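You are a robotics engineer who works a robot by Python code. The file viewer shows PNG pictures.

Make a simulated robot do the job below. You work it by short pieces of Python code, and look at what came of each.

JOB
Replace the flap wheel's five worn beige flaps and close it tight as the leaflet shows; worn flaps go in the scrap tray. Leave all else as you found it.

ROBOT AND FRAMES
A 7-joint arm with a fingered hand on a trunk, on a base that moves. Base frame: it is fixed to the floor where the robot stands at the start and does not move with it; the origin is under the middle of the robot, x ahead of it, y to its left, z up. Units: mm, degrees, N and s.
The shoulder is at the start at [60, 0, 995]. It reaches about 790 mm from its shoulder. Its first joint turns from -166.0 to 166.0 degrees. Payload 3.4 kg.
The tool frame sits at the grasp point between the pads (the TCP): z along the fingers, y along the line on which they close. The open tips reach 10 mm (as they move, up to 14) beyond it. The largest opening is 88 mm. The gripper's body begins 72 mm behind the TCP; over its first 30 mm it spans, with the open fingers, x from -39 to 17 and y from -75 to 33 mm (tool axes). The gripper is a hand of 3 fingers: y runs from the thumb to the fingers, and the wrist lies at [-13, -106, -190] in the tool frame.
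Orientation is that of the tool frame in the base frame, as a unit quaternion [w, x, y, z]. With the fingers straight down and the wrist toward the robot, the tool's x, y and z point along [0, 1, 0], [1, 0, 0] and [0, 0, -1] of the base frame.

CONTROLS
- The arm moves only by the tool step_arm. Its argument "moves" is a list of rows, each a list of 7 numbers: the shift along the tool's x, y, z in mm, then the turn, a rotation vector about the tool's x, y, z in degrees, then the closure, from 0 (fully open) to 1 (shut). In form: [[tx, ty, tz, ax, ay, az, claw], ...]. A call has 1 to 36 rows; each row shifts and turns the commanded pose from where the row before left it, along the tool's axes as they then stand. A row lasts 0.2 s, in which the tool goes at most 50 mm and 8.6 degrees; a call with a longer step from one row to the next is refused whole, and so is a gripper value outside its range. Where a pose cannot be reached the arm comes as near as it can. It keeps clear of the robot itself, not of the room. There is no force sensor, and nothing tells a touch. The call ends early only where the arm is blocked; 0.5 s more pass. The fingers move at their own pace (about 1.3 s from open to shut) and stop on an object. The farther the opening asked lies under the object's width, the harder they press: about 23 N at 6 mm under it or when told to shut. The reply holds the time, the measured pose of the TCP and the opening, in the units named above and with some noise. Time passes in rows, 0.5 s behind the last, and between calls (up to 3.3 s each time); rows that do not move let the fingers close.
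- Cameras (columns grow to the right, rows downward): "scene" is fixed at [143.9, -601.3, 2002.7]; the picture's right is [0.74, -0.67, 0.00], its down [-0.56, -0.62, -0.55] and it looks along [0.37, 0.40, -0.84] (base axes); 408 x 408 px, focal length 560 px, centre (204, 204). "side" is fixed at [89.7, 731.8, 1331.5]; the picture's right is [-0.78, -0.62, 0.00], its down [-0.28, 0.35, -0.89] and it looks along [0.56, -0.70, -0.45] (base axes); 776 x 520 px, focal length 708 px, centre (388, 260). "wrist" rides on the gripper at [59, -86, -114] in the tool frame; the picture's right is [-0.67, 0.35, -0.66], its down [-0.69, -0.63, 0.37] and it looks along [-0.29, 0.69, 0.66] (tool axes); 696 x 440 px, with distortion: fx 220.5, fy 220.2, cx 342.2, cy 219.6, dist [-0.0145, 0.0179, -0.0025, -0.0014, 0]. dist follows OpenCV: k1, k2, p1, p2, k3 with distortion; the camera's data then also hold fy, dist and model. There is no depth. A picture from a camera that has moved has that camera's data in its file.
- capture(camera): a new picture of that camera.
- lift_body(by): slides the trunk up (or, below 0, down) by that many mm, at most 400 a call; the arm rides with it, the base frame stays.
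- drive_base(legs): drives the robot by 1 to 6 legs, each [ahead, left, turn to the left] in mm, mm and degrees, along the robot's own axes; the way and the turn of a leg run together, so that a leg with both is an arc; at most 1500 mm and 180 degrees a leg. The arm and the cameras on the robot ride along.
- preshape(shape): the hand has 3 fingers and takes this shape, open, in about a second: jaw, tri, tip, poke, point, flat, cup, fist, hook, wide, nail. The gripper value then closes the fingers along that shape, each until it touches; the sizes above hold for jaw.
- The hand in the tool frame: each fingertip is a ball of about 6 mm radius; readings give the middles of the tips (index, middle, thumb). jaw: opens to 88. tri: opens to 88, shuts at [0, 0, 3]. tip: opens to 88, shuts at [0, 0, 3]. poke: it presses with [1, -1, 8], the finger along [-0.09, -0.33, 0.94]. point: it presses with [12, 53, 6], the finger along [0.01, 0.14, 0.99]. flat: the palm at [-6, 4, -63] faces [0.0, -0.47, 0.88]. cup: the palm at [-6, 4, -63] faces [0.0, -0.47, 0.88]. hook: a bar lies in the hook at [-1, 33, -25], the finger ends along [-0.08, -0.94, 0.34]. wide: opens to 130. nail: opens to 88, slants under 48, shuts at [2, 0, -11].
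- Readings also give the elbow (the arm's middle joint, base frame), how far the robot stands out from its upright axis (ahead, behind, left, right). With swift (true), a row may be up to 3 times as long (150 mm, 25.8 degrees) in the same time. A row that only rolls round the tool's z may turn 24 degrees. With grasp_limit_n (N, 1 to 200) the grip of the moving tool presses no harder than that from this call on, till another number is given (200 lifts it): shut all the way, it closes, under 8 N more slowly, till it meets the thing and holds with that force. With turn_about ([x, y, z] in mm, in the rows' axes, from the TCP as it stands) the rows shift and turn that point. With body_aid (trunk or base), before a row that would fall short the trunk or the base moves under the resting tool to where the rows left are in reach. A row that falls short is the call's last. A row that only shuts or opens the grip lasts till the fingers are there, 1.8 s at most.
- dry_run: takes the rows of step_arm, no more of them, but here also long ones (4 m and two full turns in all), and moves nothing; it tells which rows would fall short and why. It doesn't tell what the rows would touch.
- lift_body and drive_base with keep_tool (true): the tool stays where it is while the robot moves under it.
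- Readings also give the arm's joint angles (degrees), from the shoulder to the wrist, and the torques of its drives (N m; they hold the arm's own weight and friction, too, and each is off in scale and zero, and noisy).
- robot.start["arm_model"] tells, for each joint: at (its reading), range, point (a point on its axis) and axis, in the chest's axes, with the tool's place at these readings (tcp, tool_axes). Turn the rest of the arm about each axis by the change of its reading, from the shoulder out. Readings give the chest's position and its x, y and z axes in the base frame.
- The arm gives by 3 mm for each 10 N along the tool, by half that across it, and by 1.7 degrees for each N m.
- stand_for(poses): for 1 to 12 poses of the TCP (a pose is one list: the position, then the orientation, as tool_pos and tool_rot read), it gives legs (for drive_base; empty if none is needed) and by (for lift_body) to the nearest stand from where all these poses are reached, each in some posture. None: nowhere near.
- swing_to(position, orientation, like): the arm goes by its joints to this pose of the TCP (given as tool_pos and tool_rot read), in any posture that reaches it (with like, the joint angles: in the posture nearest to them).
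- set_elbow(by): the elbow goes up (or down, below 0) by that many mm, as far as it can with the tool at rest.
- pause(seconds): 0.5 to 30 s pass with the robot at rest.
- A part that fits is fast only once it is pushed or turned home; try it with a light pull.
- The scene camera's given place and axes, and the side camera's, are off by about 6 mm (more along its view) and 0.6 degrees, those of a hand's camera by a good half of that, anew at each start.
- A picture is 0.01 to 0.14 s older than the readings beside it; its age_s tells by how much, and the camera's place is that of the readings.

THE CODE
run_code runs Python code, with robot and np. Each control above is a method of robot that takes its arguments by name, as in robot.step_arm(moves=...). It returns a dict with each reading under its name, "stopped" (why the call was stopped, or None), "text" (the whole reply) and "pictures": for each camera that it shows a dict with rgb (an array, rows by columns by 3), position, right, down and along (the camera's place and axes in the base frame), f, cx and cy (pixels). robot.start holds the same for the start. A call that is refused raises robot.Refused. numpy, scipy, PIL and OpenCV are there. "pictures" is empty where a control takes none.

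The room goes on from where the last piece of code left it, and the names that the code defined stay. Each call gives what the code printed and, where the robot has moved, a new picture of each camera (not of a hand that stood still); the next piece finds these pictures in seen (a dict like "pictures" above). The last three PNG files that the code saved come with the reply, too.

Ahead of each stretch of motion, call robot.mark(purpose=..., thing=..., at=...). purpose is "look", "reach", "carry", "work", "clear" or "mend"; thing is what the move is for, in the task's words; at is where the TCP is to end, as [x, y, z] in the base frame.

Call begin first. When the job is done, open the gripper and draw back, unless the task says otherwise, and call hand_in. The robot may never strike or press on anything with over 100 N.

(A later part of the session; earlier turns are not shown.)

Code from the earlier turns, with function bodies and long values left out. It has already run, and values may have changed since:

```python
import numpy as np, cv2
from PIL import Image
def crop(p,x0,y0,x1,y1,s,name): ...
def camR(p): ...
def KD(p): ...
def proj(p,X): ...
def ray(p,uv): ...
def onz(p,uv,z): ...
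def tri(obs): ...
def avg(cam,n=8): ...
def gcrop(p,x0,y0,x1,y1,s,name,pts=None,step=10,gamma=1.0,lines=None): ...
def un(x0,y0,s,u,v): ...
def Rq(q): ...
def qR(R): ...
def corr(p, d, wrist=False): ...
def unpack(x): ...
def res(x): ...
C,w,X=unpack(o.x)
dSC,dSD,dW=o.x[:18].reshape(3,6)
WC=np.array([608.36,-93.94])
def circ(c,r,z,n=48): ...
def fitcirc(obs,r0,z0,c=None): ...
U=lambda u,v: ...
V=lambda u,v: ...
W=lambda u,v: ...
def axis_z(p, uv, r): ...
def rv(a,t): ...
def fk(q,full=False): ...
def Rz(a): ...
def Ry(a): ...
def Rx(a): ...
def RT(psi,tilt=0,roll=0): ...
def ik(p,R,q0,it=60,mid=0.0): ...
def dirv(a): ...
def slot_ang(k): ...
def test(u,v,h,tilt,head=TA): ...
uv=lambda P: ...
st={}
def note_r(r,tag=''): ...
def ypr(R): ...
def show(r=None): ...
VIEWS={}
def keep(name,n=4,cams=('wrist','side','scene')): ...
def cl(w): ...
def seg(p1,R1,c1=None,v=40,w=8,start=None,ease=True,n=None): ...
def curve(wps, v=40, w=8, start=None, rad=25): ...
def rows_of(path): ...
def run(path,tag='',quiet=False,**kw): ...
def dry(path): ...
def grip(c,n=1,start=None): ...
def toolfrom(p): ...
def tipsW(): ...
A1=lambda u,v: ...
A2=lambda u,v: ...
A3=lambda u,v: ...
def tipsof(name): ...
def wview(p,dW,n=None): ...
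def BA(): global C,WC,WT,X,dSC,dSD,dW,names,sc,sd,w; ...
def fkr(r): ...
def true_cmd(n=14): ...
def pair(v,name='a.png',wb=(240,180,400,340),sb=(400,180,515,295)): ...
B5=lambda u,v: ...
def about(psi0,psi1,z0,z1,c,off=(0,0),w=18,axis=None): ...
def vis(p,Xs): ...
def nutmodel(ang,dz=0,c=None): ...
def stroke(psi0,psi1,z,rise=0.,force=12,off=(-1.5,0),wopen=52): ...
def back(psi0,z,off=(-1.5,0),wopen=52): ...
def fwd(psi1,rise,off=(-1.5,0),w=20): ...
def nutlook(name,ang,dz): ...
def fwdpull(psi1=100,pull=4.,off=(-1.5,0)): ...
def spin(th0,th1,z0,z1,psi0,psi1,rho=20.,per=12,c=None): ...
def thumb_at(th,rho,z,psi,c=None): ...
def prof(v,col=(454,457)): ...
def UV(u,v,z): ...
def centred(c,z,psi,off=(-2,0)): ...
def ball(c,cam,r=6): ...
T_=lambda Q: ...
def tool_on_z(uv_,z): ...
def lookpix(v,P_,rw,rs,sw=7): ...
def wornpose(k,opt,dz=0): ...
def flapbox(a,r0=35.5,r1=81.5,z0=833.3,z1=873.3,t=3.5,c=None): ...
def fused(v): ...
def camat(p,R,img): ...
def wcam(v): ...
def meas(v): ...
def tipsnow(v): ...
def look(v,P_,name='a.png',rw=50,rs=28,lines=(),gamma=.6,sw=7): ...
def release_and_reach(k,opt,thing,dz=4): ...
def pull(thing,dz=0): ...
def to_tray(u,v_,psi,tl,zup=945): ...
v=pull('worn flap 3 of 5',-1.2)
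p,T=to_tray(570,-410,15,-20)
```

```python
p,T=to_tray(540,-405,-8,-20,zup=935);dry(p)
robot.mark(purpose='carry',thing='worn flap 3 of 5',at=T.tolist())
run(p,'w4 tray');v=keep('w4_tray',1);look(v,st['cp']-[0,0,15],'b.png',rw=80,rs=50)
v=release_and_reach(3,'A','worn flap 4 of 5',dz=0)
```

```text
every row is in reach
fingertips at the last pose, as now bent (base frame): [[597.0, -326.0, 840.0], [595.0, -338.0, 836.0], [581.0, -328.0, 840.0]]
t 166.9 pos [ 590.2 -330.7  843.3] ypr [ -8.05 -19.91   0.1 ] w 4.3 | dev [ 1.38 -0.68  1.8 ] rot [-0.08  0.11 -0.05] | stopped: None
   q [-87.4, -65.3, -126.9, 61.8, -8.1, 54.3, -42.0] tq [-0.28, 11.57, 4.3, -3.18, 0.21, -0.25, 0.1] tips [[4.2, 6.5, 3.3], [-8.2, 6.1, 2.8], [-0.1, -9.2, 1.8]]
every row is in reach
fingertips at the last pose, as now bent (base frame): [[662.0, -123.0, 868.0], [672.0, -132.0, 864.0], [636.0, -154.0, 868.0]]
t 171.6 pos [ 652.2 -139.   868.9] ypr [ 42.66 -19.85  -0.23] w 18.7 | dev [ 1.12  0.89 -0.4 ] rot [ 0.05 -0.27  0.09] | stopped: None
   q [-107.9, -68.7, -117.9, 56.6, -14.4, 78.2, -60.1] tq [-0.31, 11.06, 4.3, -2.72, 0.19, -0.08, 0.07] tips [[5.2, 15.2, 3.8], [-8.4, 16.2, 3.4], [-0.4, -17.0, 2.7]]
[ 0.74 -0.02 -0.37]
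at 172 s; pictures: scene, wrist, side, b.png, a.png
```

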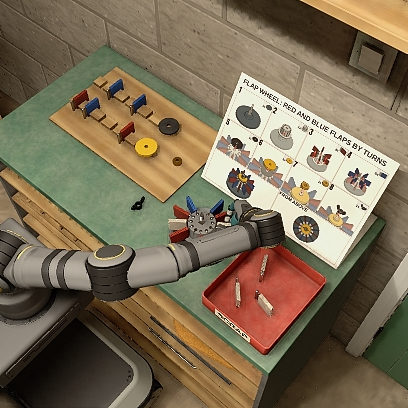

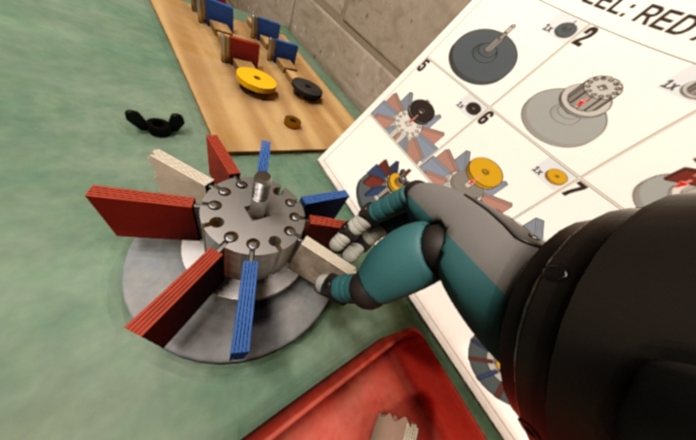

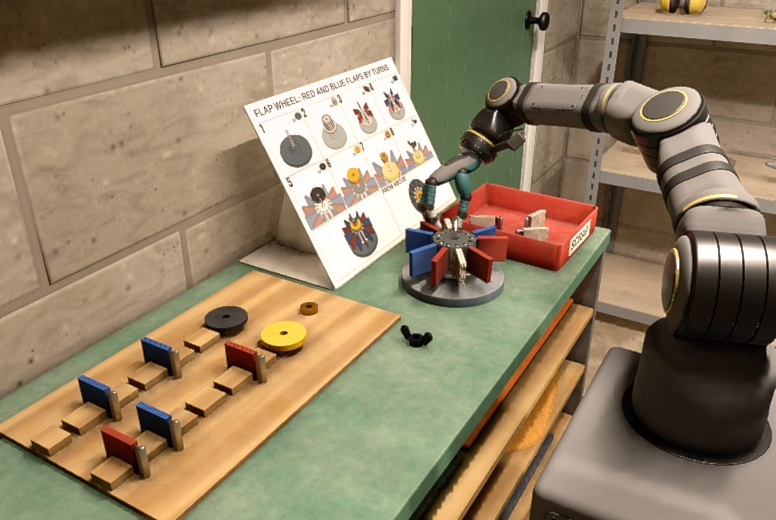

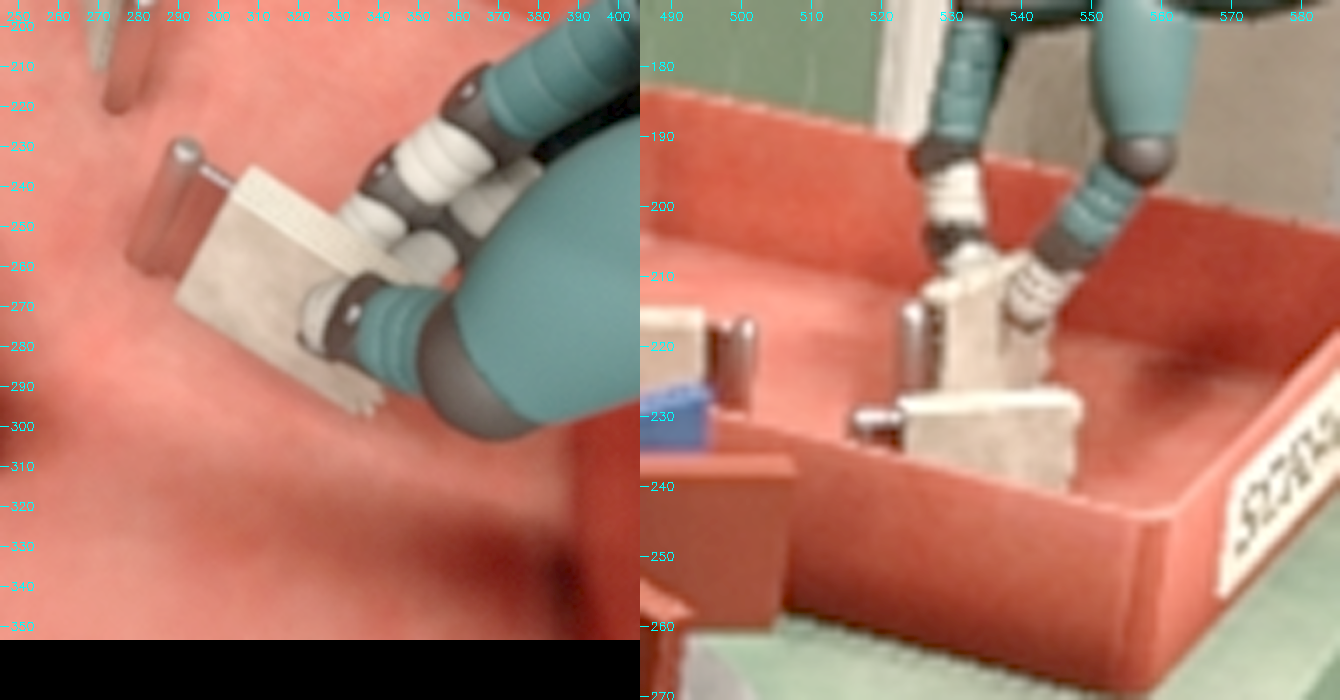

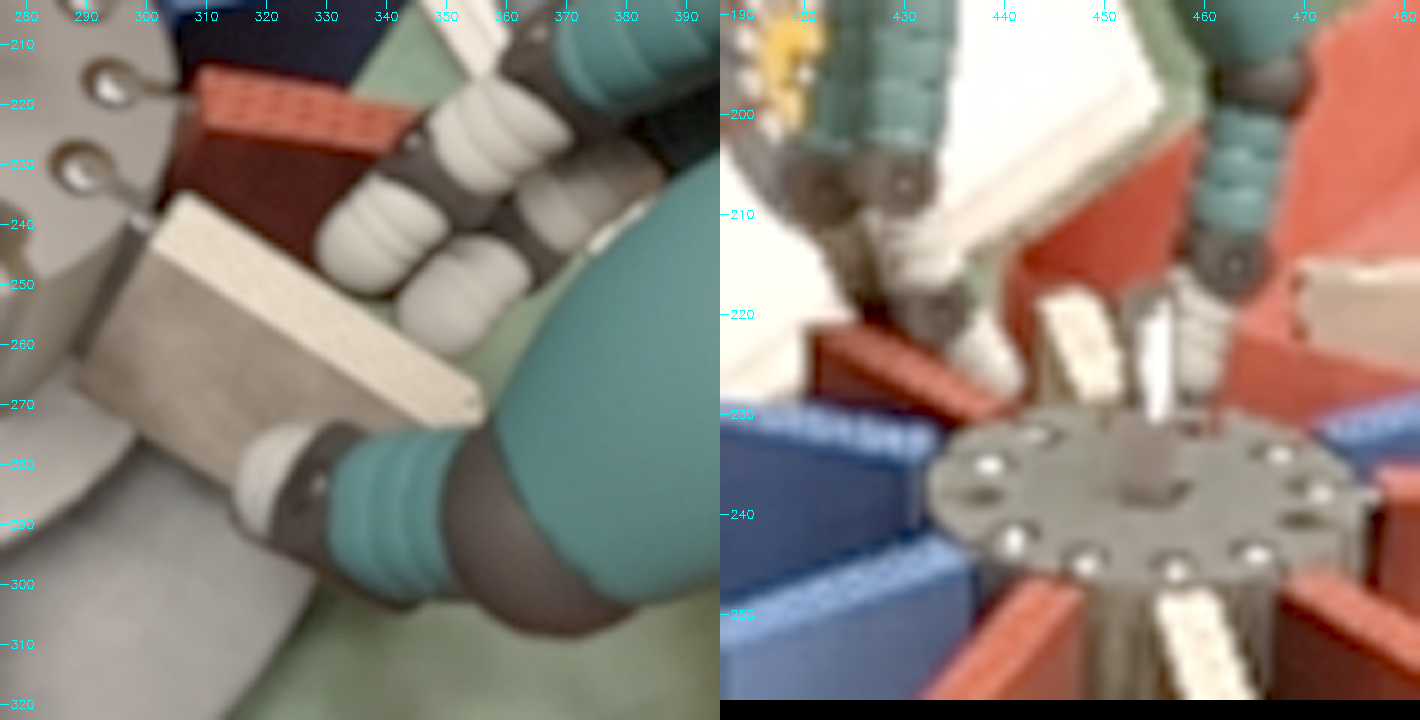

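```python
v=pull('worn flap 4 of 5',0)
p,T=to_tray(492,-425,0,-20,zup=935);dry(p)
```

```text
t 174.3 pos [ 652.2 -139.5  919.9] ypr [ 42.65 -19.75  -0.28] w 0.0 | dev [1.12 0.39 0.6 ] rot [ 0.   -0.38  0.08] | stopped: None
   q [-108.8, -65.1, -115.5, 52.8, -13.6, 83.7, -57.1] tq [-0.31, 11.92, 4.45, -3.29, 0.3, 0.06, 0.13] tips [[5.8, 6.6, 3.8], [-9.1, 7.9, 2.9], [-0.6, -7.9, 3.6]]
[0.98 0.01 0.29]
every row is in reach
fingertips at the last pose, as now bent (base frame): [[551.0, -349.0, 840.0], [553.0, -364.0, 836.0], [537.0, -355.0, 839.0]]
at 174 s; pictures: scene, wrist, side, a.png
```

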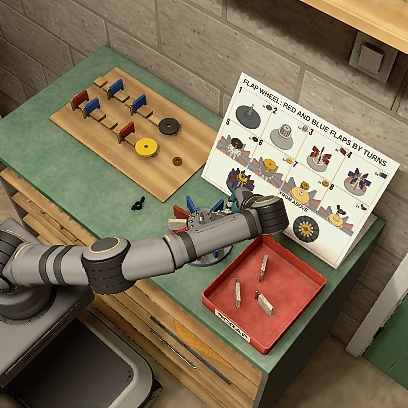

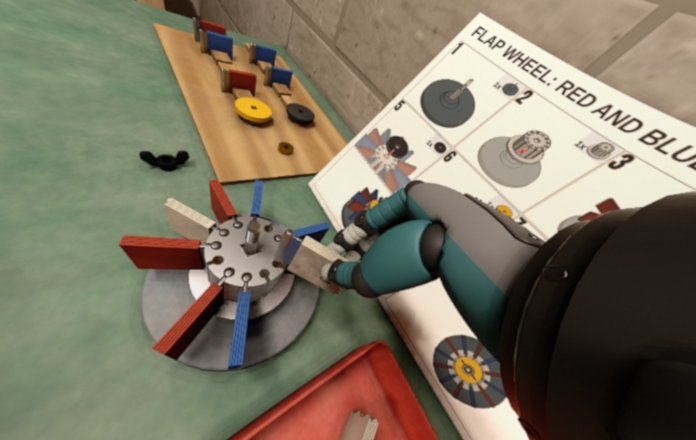

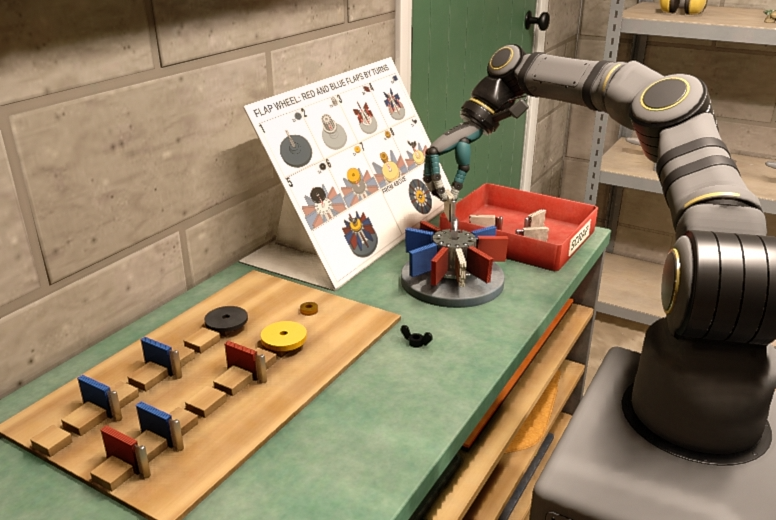

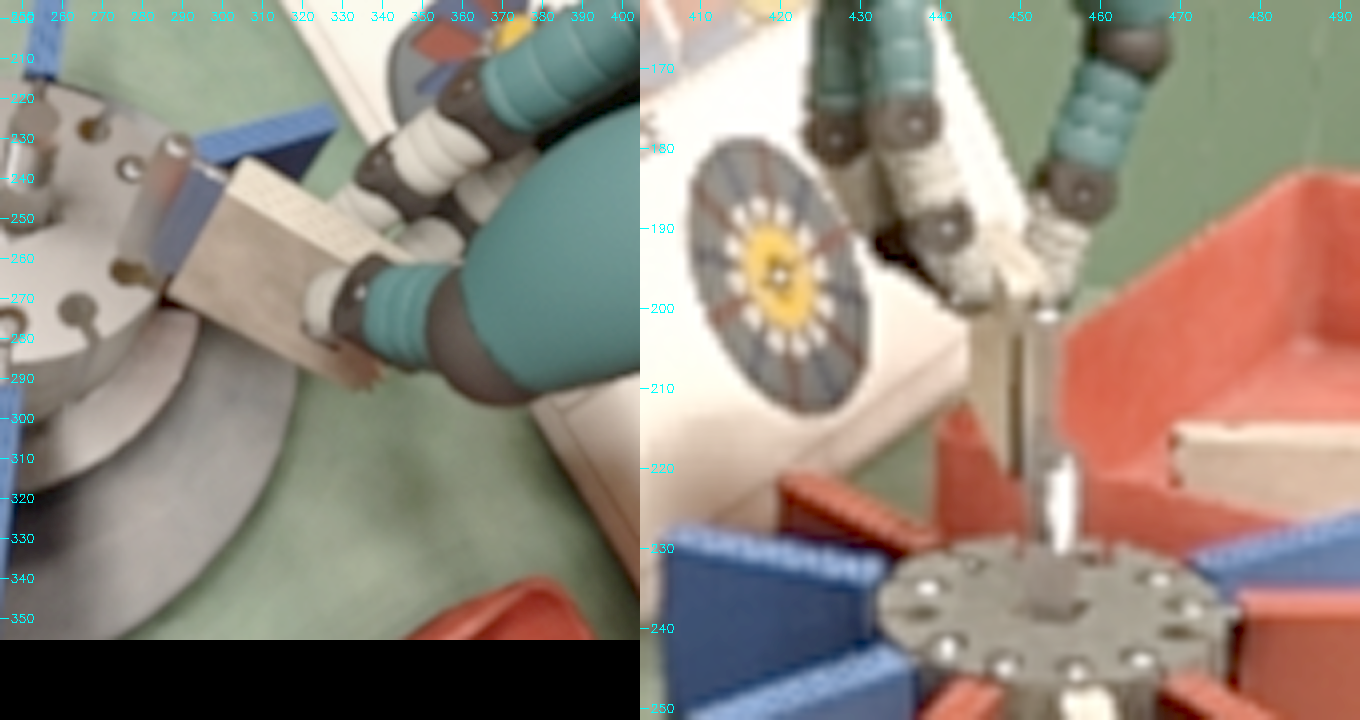

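```python
p,T=to_tray(592,-412,-22,-20,zup=935);t=robot.dry_run(moves=rows_of(p))['text'];print(t)
assert t.startswith('every row')
robot.mark(purpose='carry',thing='worn flap 4 of 5',at=T.tolist())
run(p,'w3 tray');v=keep('w3_tray',1);look(v,st['cp']-[0,0,15],'b.png',rw=80,rs=50)
robot.mark(purpose='clear',thing='worn flap',at=(st['cp']+[0,0,60]).tolist())
run(grip(cl(28)),'release',quiet=True)
P_,psi,tl=wornpose(9,'B');y=ypr(st['cR'])
p=curve([(st['cp']*[1,1,0]+[0,0,935],(y[0]+8,y[1]+5),cl(28)),(np.r_[WC,945]+[-10,-20,0],(psi-12,tl-8),cl(20)),(P_*[1,1,0]+[0,0,935],(psi,tl),cl(20)),(P_+[0,0,22],(psi,tl),cl(20))],v=42,rad=30)
p+=seg(P_,RT(psi,tl),start=p[-1],v=8);dry(p)
```

```text
every row is in reach
fingertips at the last pose, as now bent (base frame): [[650.0, -326.0, 840.0], [647.0, -340.0, 836.0], [635.0, -326.0, 839.0]]
t 177.1 pos [ 640.6 -330.5  842.6] ypr [-21.9  -20.03   0.23] w 0.0 | dev [-0.69 -0.41  1.1 ] rot [0.12 0.2  0.1 ] | stopped: None
   q [-93.3, -63.8, -129.2, 62.9, -12.3, 42.2, -23.7] tq [-0.07, 11.6, 4.23, -3.36, 0.09, -0.41, 0.01] tips [[5.8, 6.6, 3.8], [-9.1, 7.9, 2.9], [-0.3, -7.1, 2.7]]
every row is in reach
fingertips at the last pose, as now bent (base frame): [[575.0, -27.0, 863.0], [583.0, -36.0, 867.0], [548.0, -57.0, 866.0]]
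at 178 s; pictures: scene, wrist, side, b.png
```

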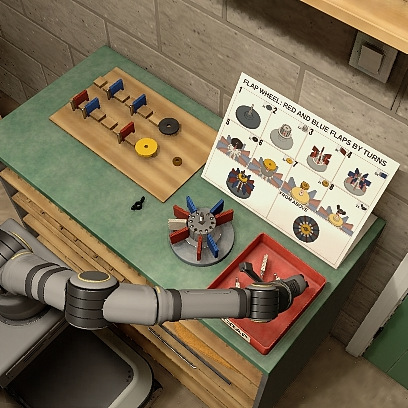

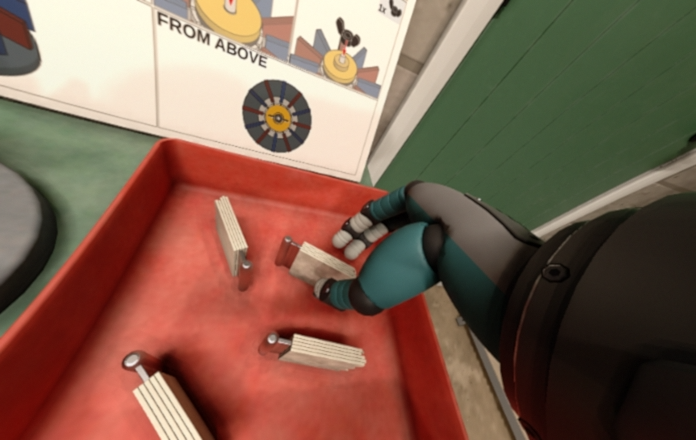

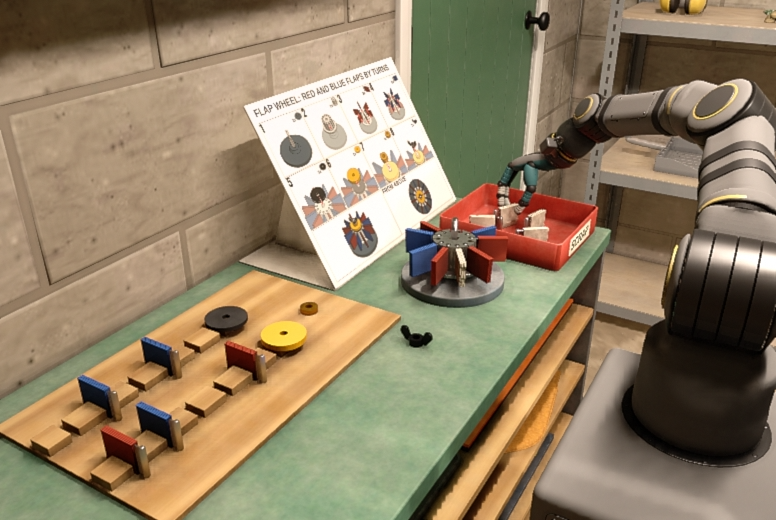

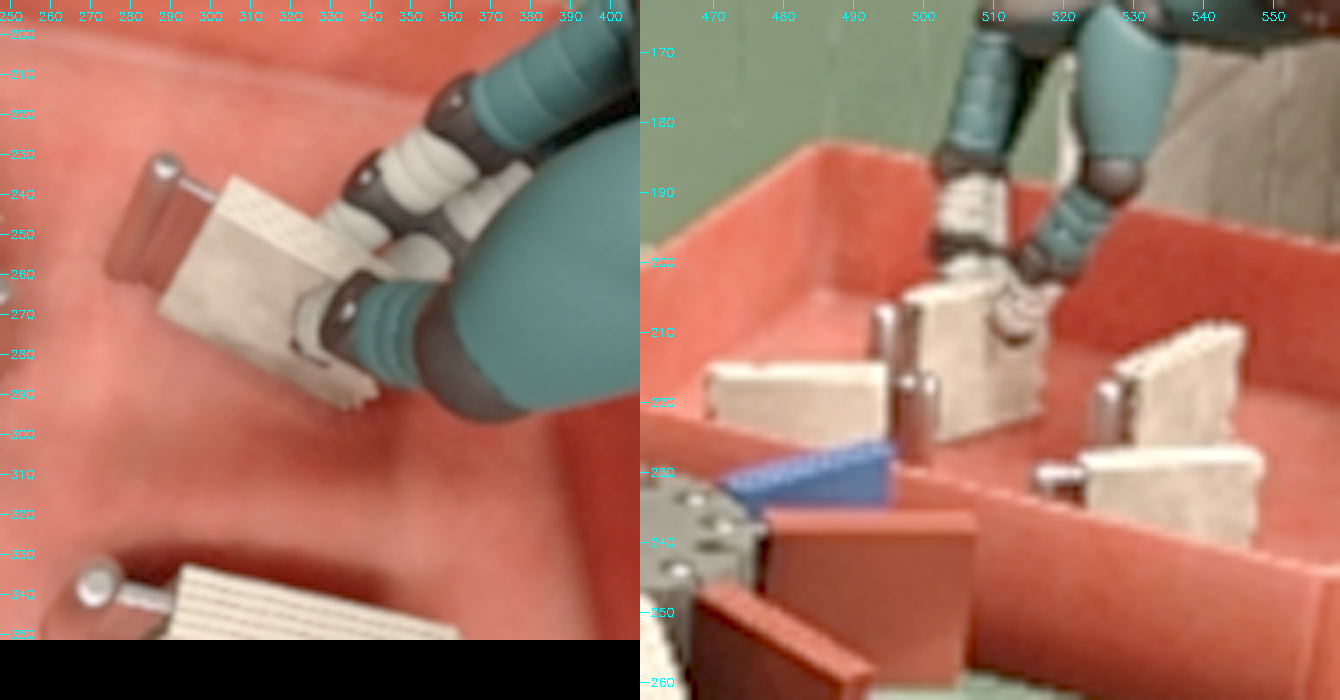

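```python
robot.mark(purpose='reach',thing='worn flap 5 of 5',at=P_.tolist())
run(p,'astride');v=keep('astride_w9',2);print(meas(v)-st['cp']);look(v,P_,rw=60,rs=35)
```

```text
t 182.2 pos [560.6 -41.4 867.7] ypr [42.63 19.91 -0.19] w 20.0 | dev [-1.18  1.28 -0.1 ] rot [ 0.19 -0.08  0.06] | stopped: None
   q [-60.8, -34.8, -88.9, 135.2, -20.2, 15.1, -61.4] tq [-0.44, 2.61, 2.83, -3.17, -0.05, -0.5, 0.05] tips [[5.4, 15.7, 4.3], [-8.6, 16.3, 4.2], [-0.1, -17.1, 2.9]]
[-1.11 -0.01  0.49]
at 182 s; pictures: scene, wrist, side, a.png
```

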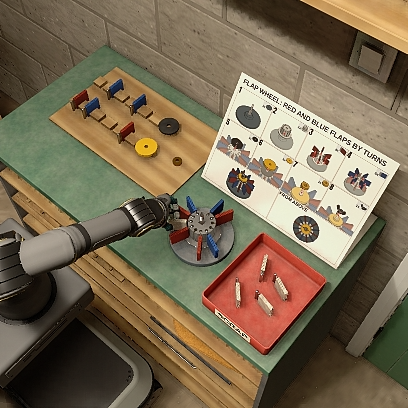

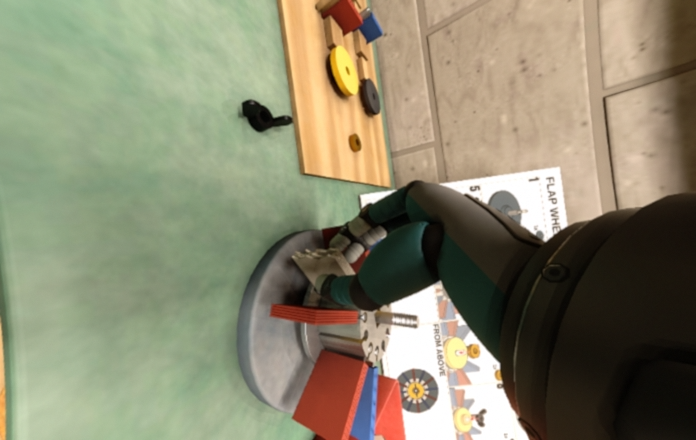

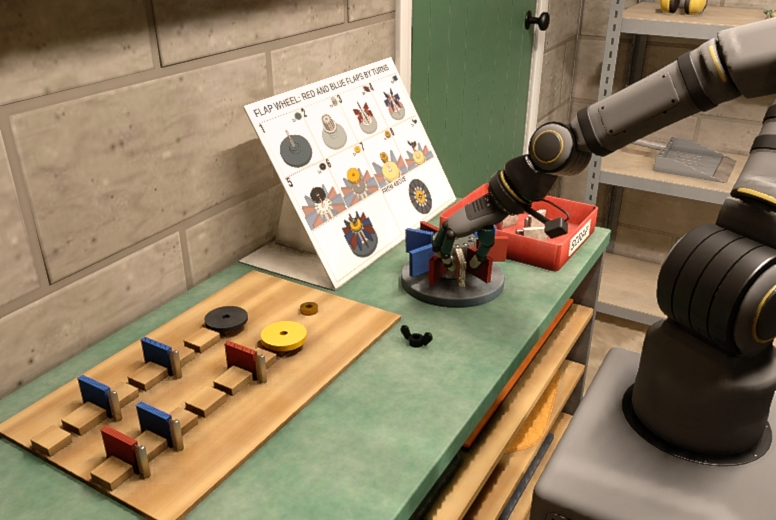

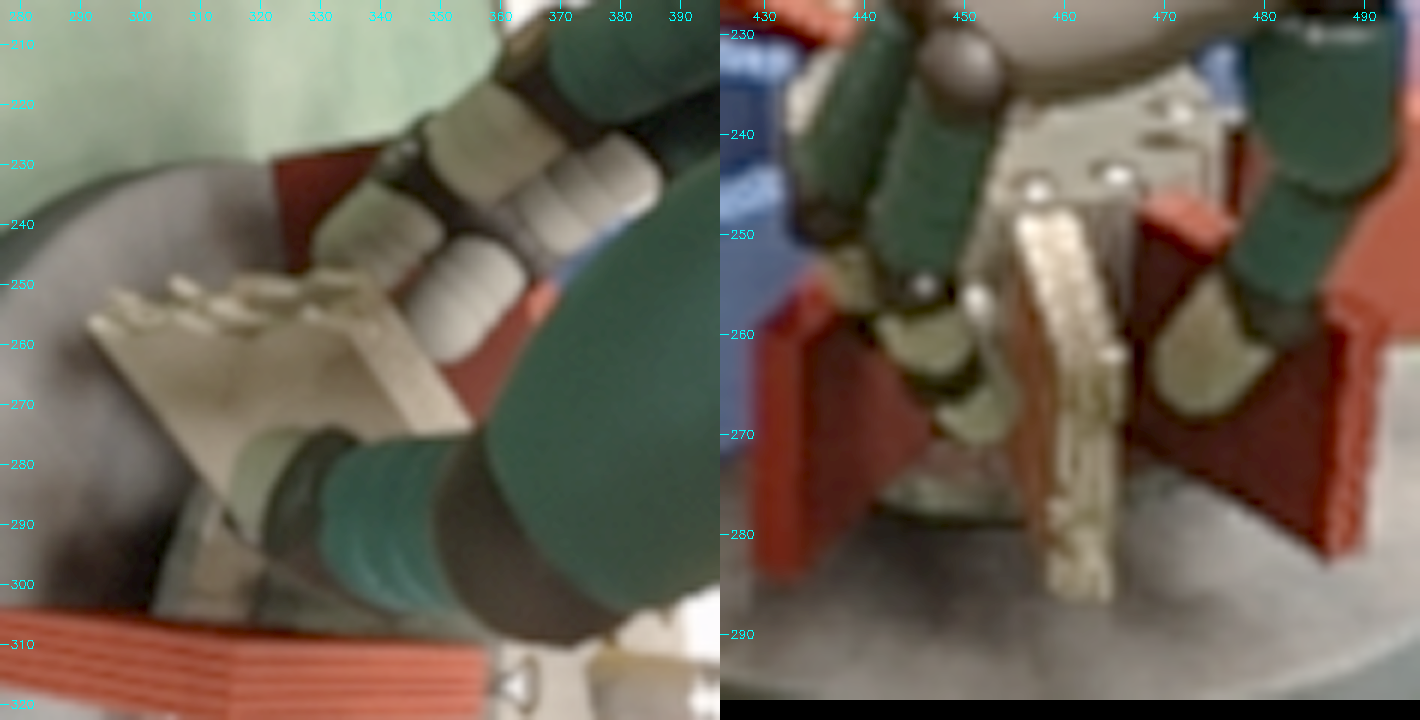

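```python
v=pull('worn flap 5 of 5',0)
p,T=to_tray(640,-425,-30,20,zup=965);dry(p)
```

```text
t 185.4 pos [564.1 -42.8 918. ] ypr [42.63 19.91 -0.19] w 0.9 | dev [ 2.32 -0.12  0.2 ] rot [ 0.19 -0.08  0.06] | stopped: None
   q [-51.8, -35.0, -75.9, 131.5, -17.9, 24.6, -59.2] tq [-0.38, 1.76, 3.17, -4.12, 0.0, -0.42, 0.08] tips [[5.4, 5.4, 4.1], [-11.0, 5.0, 2.6], [0.9, -8.9, 1.8]]
[ 1.73 -0.68  0.91]
every row is in reach
fingertips at the last pose, as now bent (base frame): [[697.0, -336.0, 836.0], [690.0, -349.0, 843.0], [684.0, -332.0, 840.0]]
at 185 s; pictures: scene, wrist, side, a.png
```

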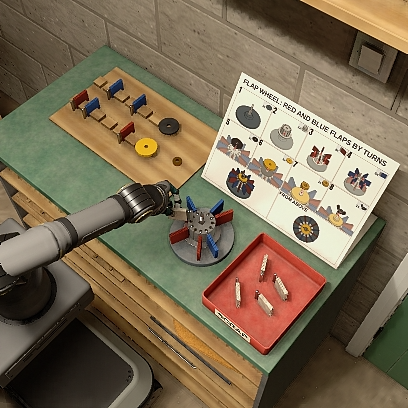

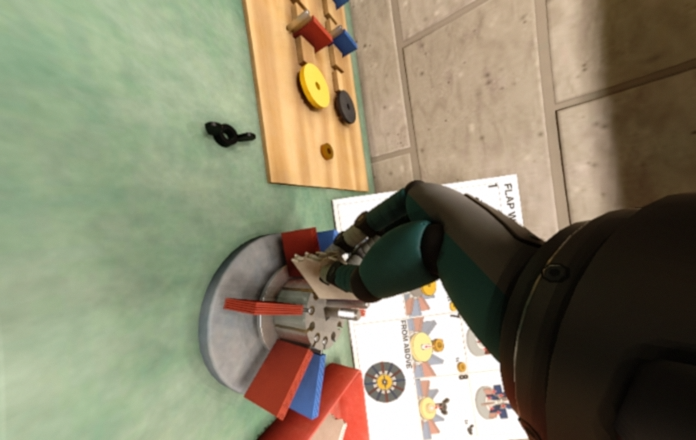

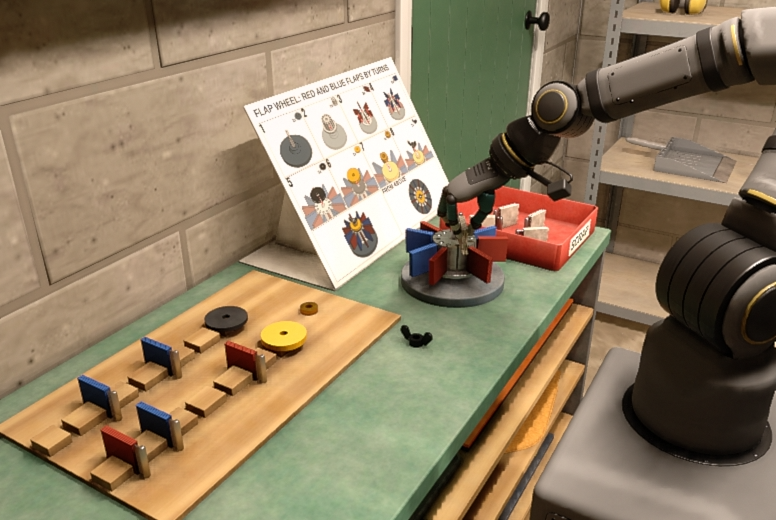

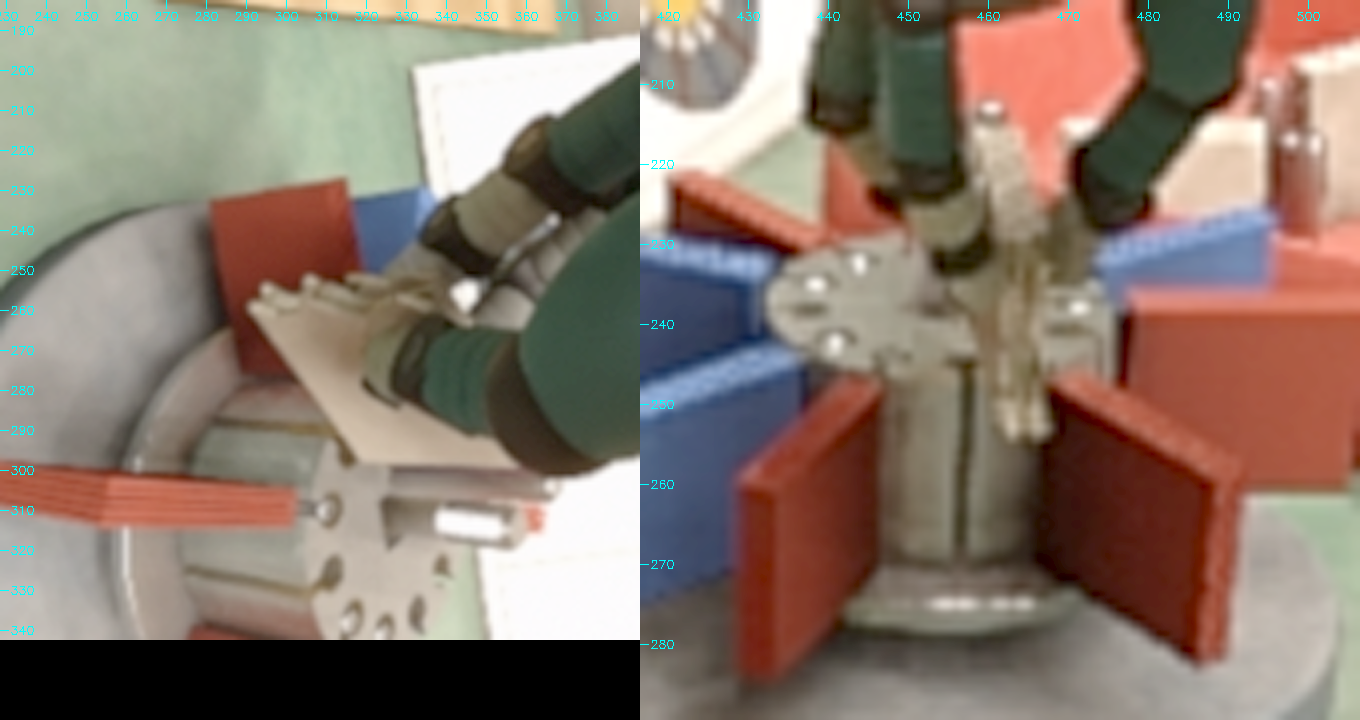

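```python
p,T=to_tray(628,-430,-46,20,zup=965);t=robot.dry_run(moves=rows_of(p))['text'];print(t)
assert t.startswith('every row')
robot.mark(purpose='carry',thing='worn flap 5 of 5',at=T.tolist())
run(p,'w9 tray')
robot.mark(purpose='clear',thing='worn flap',at=(st['cp']+[0,0,60]).tolist())
run(grip(cl(22)),'release',quiet=True);v=keep('w9_rel',3)
q=corr(v['side'],dSD);gcrop(q,395,200,515,310,10,'a.png',gamma=.7)
```

```text
every row is in reach
fingertips at the last pose, as now bent (base frame): [[686.0, -345.0, 836.0], [676.0, -355.0, 843.0], [674.0, -337.0, 839.0]]
t 189.0 pos [ 680.5 -344.5  843.1] ypr [-46.15  19.95   0.09] w 0.0 | dev [ 1.15 -1.33  1.6 ] rot [ 0.1   0.02 -0.15] | stopped: None
   q [-114.6, -64.2, -129.0, 59.6, -87.8, 56.7, 43.5] tq [0.04, 12.95, 3.36, -3.64, -0.39, -0.27, 0.11] tips [[5.4, 5.4, 4.1], [-10.2, 6.2, 3.0], [-0.5, -9.3, 2.5]]
at 190 s; pictures: scene, wrist, side, a.png
```

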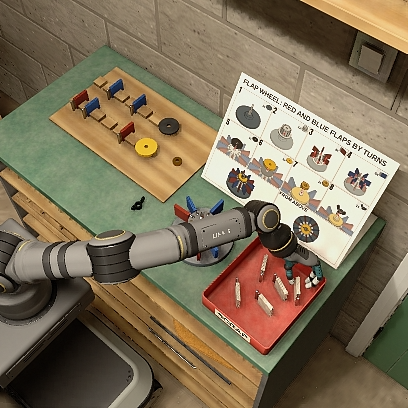

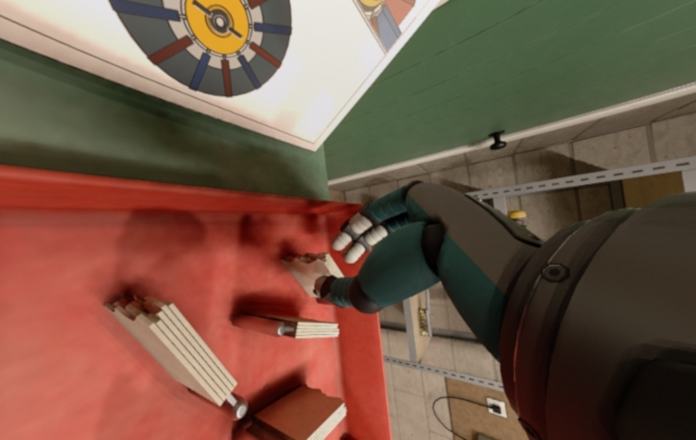

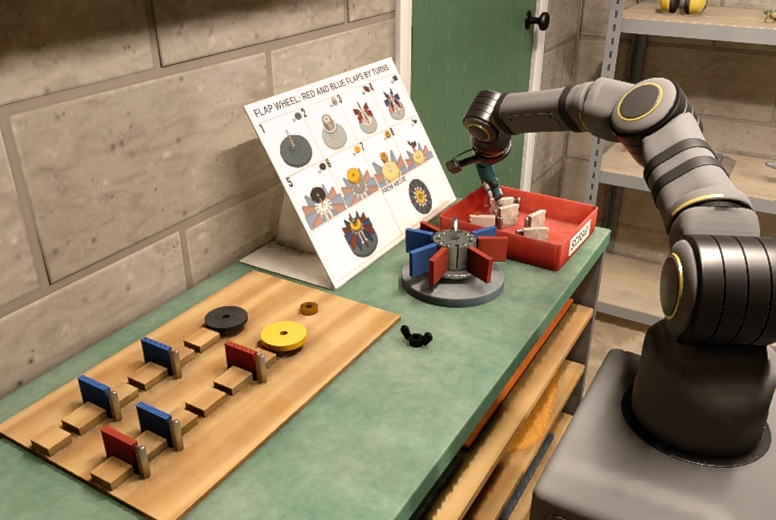

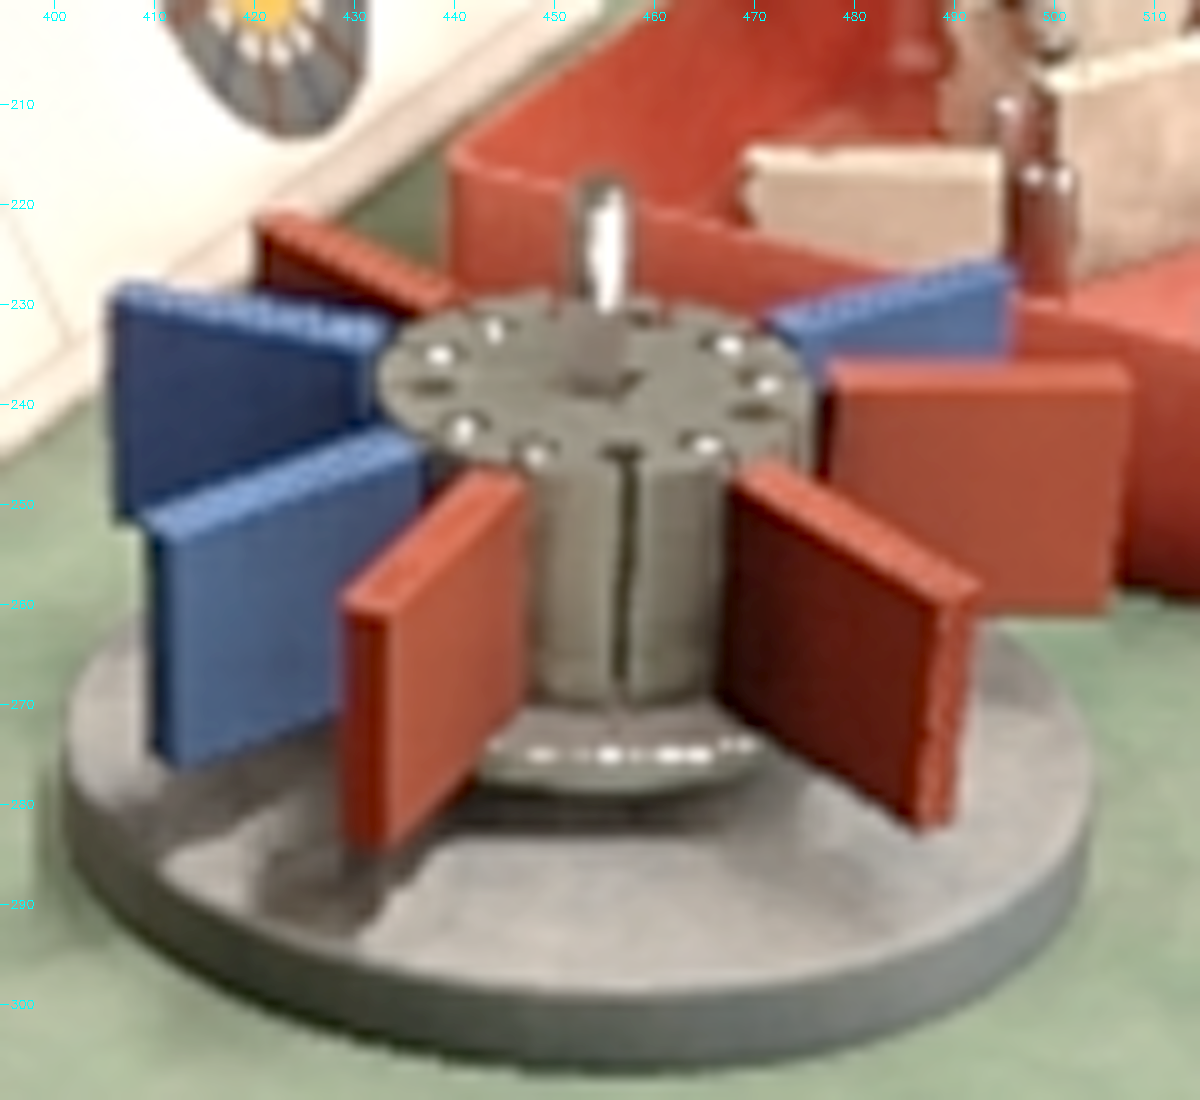

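```python
def ortho(cam,c,z,half=40,s=10):
    g=(np.arange(2*half*s)+.5)/s-half
    XX,YY=np.meshgrid(g,g);Pn=np.c_[c[0]+XX.ravel(),c[1]-YY.ravel(),np.full(XX.size,z)]
    m=proj(cam,Pn).astype(np.float32).reshape(XX.shape+(2,))
    return cv2.remap(cam['rgb'],m[...,0],m[...,1],cv2.INTER_CUBIC)
def samp(img,uv_):
    from scipy.ndimage import map_coordinates
    return np.stack([map_coordinates(img[...,i],[uv_[:,1],uv_[:,0]],order=1,mode='nearest') for i in range(img.shape[2])],1)
HUB=dict(z=875.6,rs=25.3,rh=3.7,R=33.,a0=42.57)
def hub_edges(cam,ks=range(12),rng=1.6,c=None):
    # edge points of the holes' rims on the plane of the hub's top: light outside, dark inside
    img=cv2.GaussianBlur(cv2.resize(cam['rgb'].astype(np.float32),None,fx=1,fy=1),(0,0),.3);out=[];c=WC if c is None else c
    t=np.arange(-rng-.6,rng+.61,.1)
    for k in ks:
        a=HUB['a0']-30*k;cc=np.r_[c,HUB['z']]+HUB['rs']*dirv(a)
        for b in np.arange(45,316,15):
            d=dirv(a+b);g=samp(img,proj(cam,cc+np.outer(HUB['rh']+t,d))).mean(1);dg=(g[10:]-g[:-10]);i=np.argmax(dg)
            if 0<i<len(dg)-1 and dg[i]>12: out.append((k,cc+(HUB['rh']+t[i+5])*d,dg[i]))
    return out
ims=[];names_=['astride_w7','astride_w4','astride_w3','pulled worn flap 2 of 5','pulled worn flap 3 of 5','pulled worn flap 4 of 5']
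for n in names_:
    cam=wcam(VIEWS[n]);o=ortho(cam,WC,HUB['z'],40,6).copy()
    for k in range(12):
        cc=HUB['rs']*dirv(HUB['a0']-30*k);cv2.circle(o,(int((40+cc[0])*6*16),int((40-cc[1])*6*16)),int(HUB['rh']*6*16),(0,255,0),1,cv2.LINE_AA,4)
    cv2.circle(o,(240,240),int(33*6),(0,255,0),1,cv2.LINE_AA);ims.append(o)
Image.fromarray(np.vstack([np.hstack(ims[:3]),np.hstack(ims[3:])])).save('a.png')
```

```text
at 190 s; pictures: a.png
```

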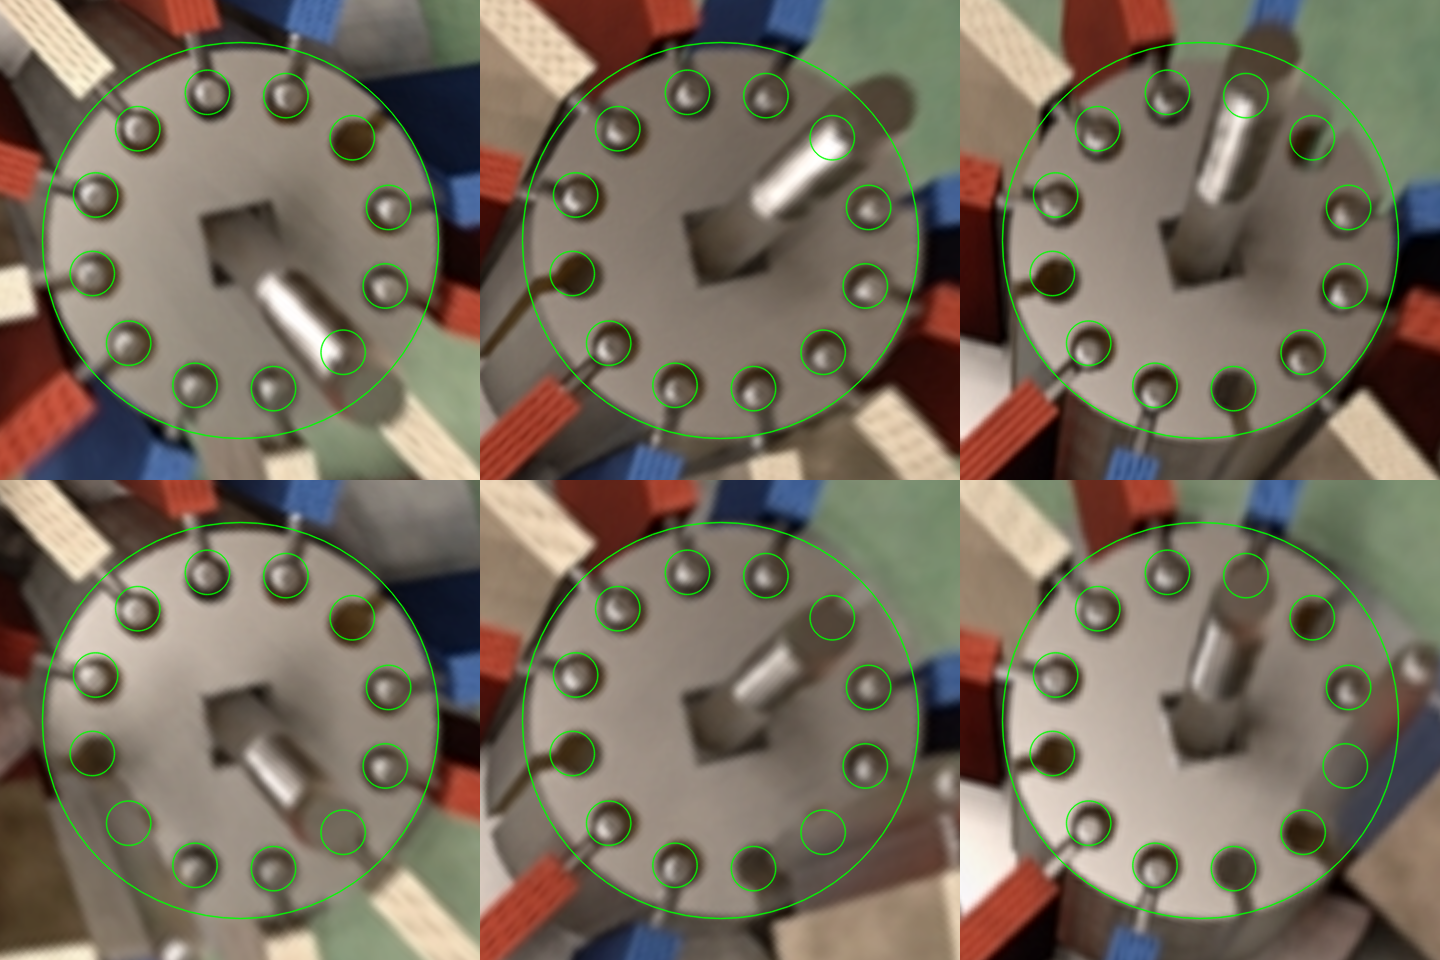

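```python
import inspect
print(HUB)
print({k:(np.round(v,1) if isinstance(v,np.ndarray) else v) for k,v in X.items()})
print(st['cp'],ypr(st['cR']),st['c'])
```

```text
{'z': 875.6, 'rs': 25.3, 'rh': 3.7, 'R': 33.0, 'a0': 42.57}
{'spindle': array([607.6, -92.7, 907.2]), 'lTR': array([ 932.4, -351.6, 1064.5]), 'lTL': array([ 877.2,   63.4, 1064.6]), 'lBL': array([727.9,  43.9, 805. ]), 'lBR': array([ 784.5, -372. ,  805.1]), 'lab': array([ 791.9, -260.6,  843.9]), 'tFR': array([ 491.4, -433.5,  800.6]), 'bFR': array([602.4,  46.4, 806. ]), 'sTL': array([ 493.1, -261.9,  845.3]), 'sTR': array([ 503.3, -361.9,  843.1]), 'pR1': array([614.4, 455.6, 844.5]), 'pB1': array([621.1, 410. , 844.3]), 'pR2': array([639.7, 273.2, 844.5]), 'pB2': array([715.2, 422.4, 844.1]), 'pB3': array([727. , 331.3, 844.3]), 'oR1': array([669. , 463. , 845.4]), 'oB1': array([675.4, 417.1, 845.5]), 'oR2': array([692.8, 279.9, 845.4]), 'oB2': array([768.9, 429.9, 845.5]), 'oB3': array([780.8, 338.9, 845.4]), 'blk1': array([686.4, 186.5, 815.5]), 'blk2': array([781. , 201.5, 815.5])}
[ 679.35 -343.17  841.5 ] [-46.  20.  -0.] 0.75
at 190 s; pictures: none, as the robot has not moved
```

```python
v=keep('c2_0')
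Image.fromarray(cv2.resize(v['side']['rgb'],None,fx=2,fy=2,interpolation=cv2.INTER_CUBIC)).save('a.png')
Image.fromarray(cv2.resize(v['scene']['rgb'],None,fx=3,fy=3,interpolation=cv2.INTER_CUBIC)).save('b.png')
Image.fromarray(cv2.resize(v['wrist']['rgb'],None,fx=2,fy=2,interpolation=cv2.INTER_CUBIC)).save('c.png')
print(st['r']['text'])
print(list(VIEWS.keys()))
```

```text
time: 190.3
tool_pos: [680.5, -344.4, 843.2]
tool_rot: [0.063, 0.913, 0.369, -0.16]
grip_width: 23.2
shape: jaw
fingertips: [[5.0, 17.2, 2.6], [-9.3, 17.1, 3.1], [-0.8, -18.5, 2.4]]
joint angles: [-114.5, -64.2, -128.9, 59.6, -87.8, 56.6, 43.5]
joint torques: [-0.18, 12.46, 3.62, -3.73, -0.33, -0.2, 0.1]
elbow: [353.8, -134.1, 1085.7]
joints allow a turn about the tool's z of: [40.0, -50.0]
trunk travel left (down, up): [-468.0, 122.0]
robot x, y, heading: [141.4, 47.2, 7.6]
stands out: [534.0, 263.0, 276.0, 506.0]
chest position: [143.1, 48.3, 993.0]
chest axes: [[0.9912, 0.1326, 0.0002], [-0.1326, 0.9912, 0.0003], [-0.0002, -0.0003, 1.0]]
['drive', 'overnut', 'nutgrip', 'crack', 'stroke1', 'back1', 'stroke2', 'stroke3', 'pull1', 'back3', 'stroke4', 'stroke5', 'spin1', 'spin2', 'nut_gripped', 'nut_up', 'nut_down', 'over_spacer', 'spacer_gripped', 'spacer_up', 'spacer_down', 'spacer_rel', 'over_cap', 'cap_gripped', 'cap_up', 'cap_down', 'cap_set', 'cap_rel', 'over_washer', 'at_washer', 'washer_gripped', 'washer_up', 'nail54', 'nails_down', 'nails_on', 'nail_lift', 'nail_shut', 'washer_up2', 'washer_up3', 'washer_off', 'washer_down', 'washer_set', 'washer_rel', 'over_w0', 'astride_w0', 'grip_w0', 'w0_up', 'w0_tray', 'astride_w7', 'pulled worn flap 2 of 5', 'w7_tray', 'astride_w4', 'pulled worn flap 3 of 5', 'w4_tray', 'astride_w3', 'pulled worn flap 4 of 5', 'w3_tray', 'astride_w9', 'pulled worn flap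 5 of 5', 'w9_rel', 'c2_0']
at 190 s; pictures: a.png, b.png, c.png
```

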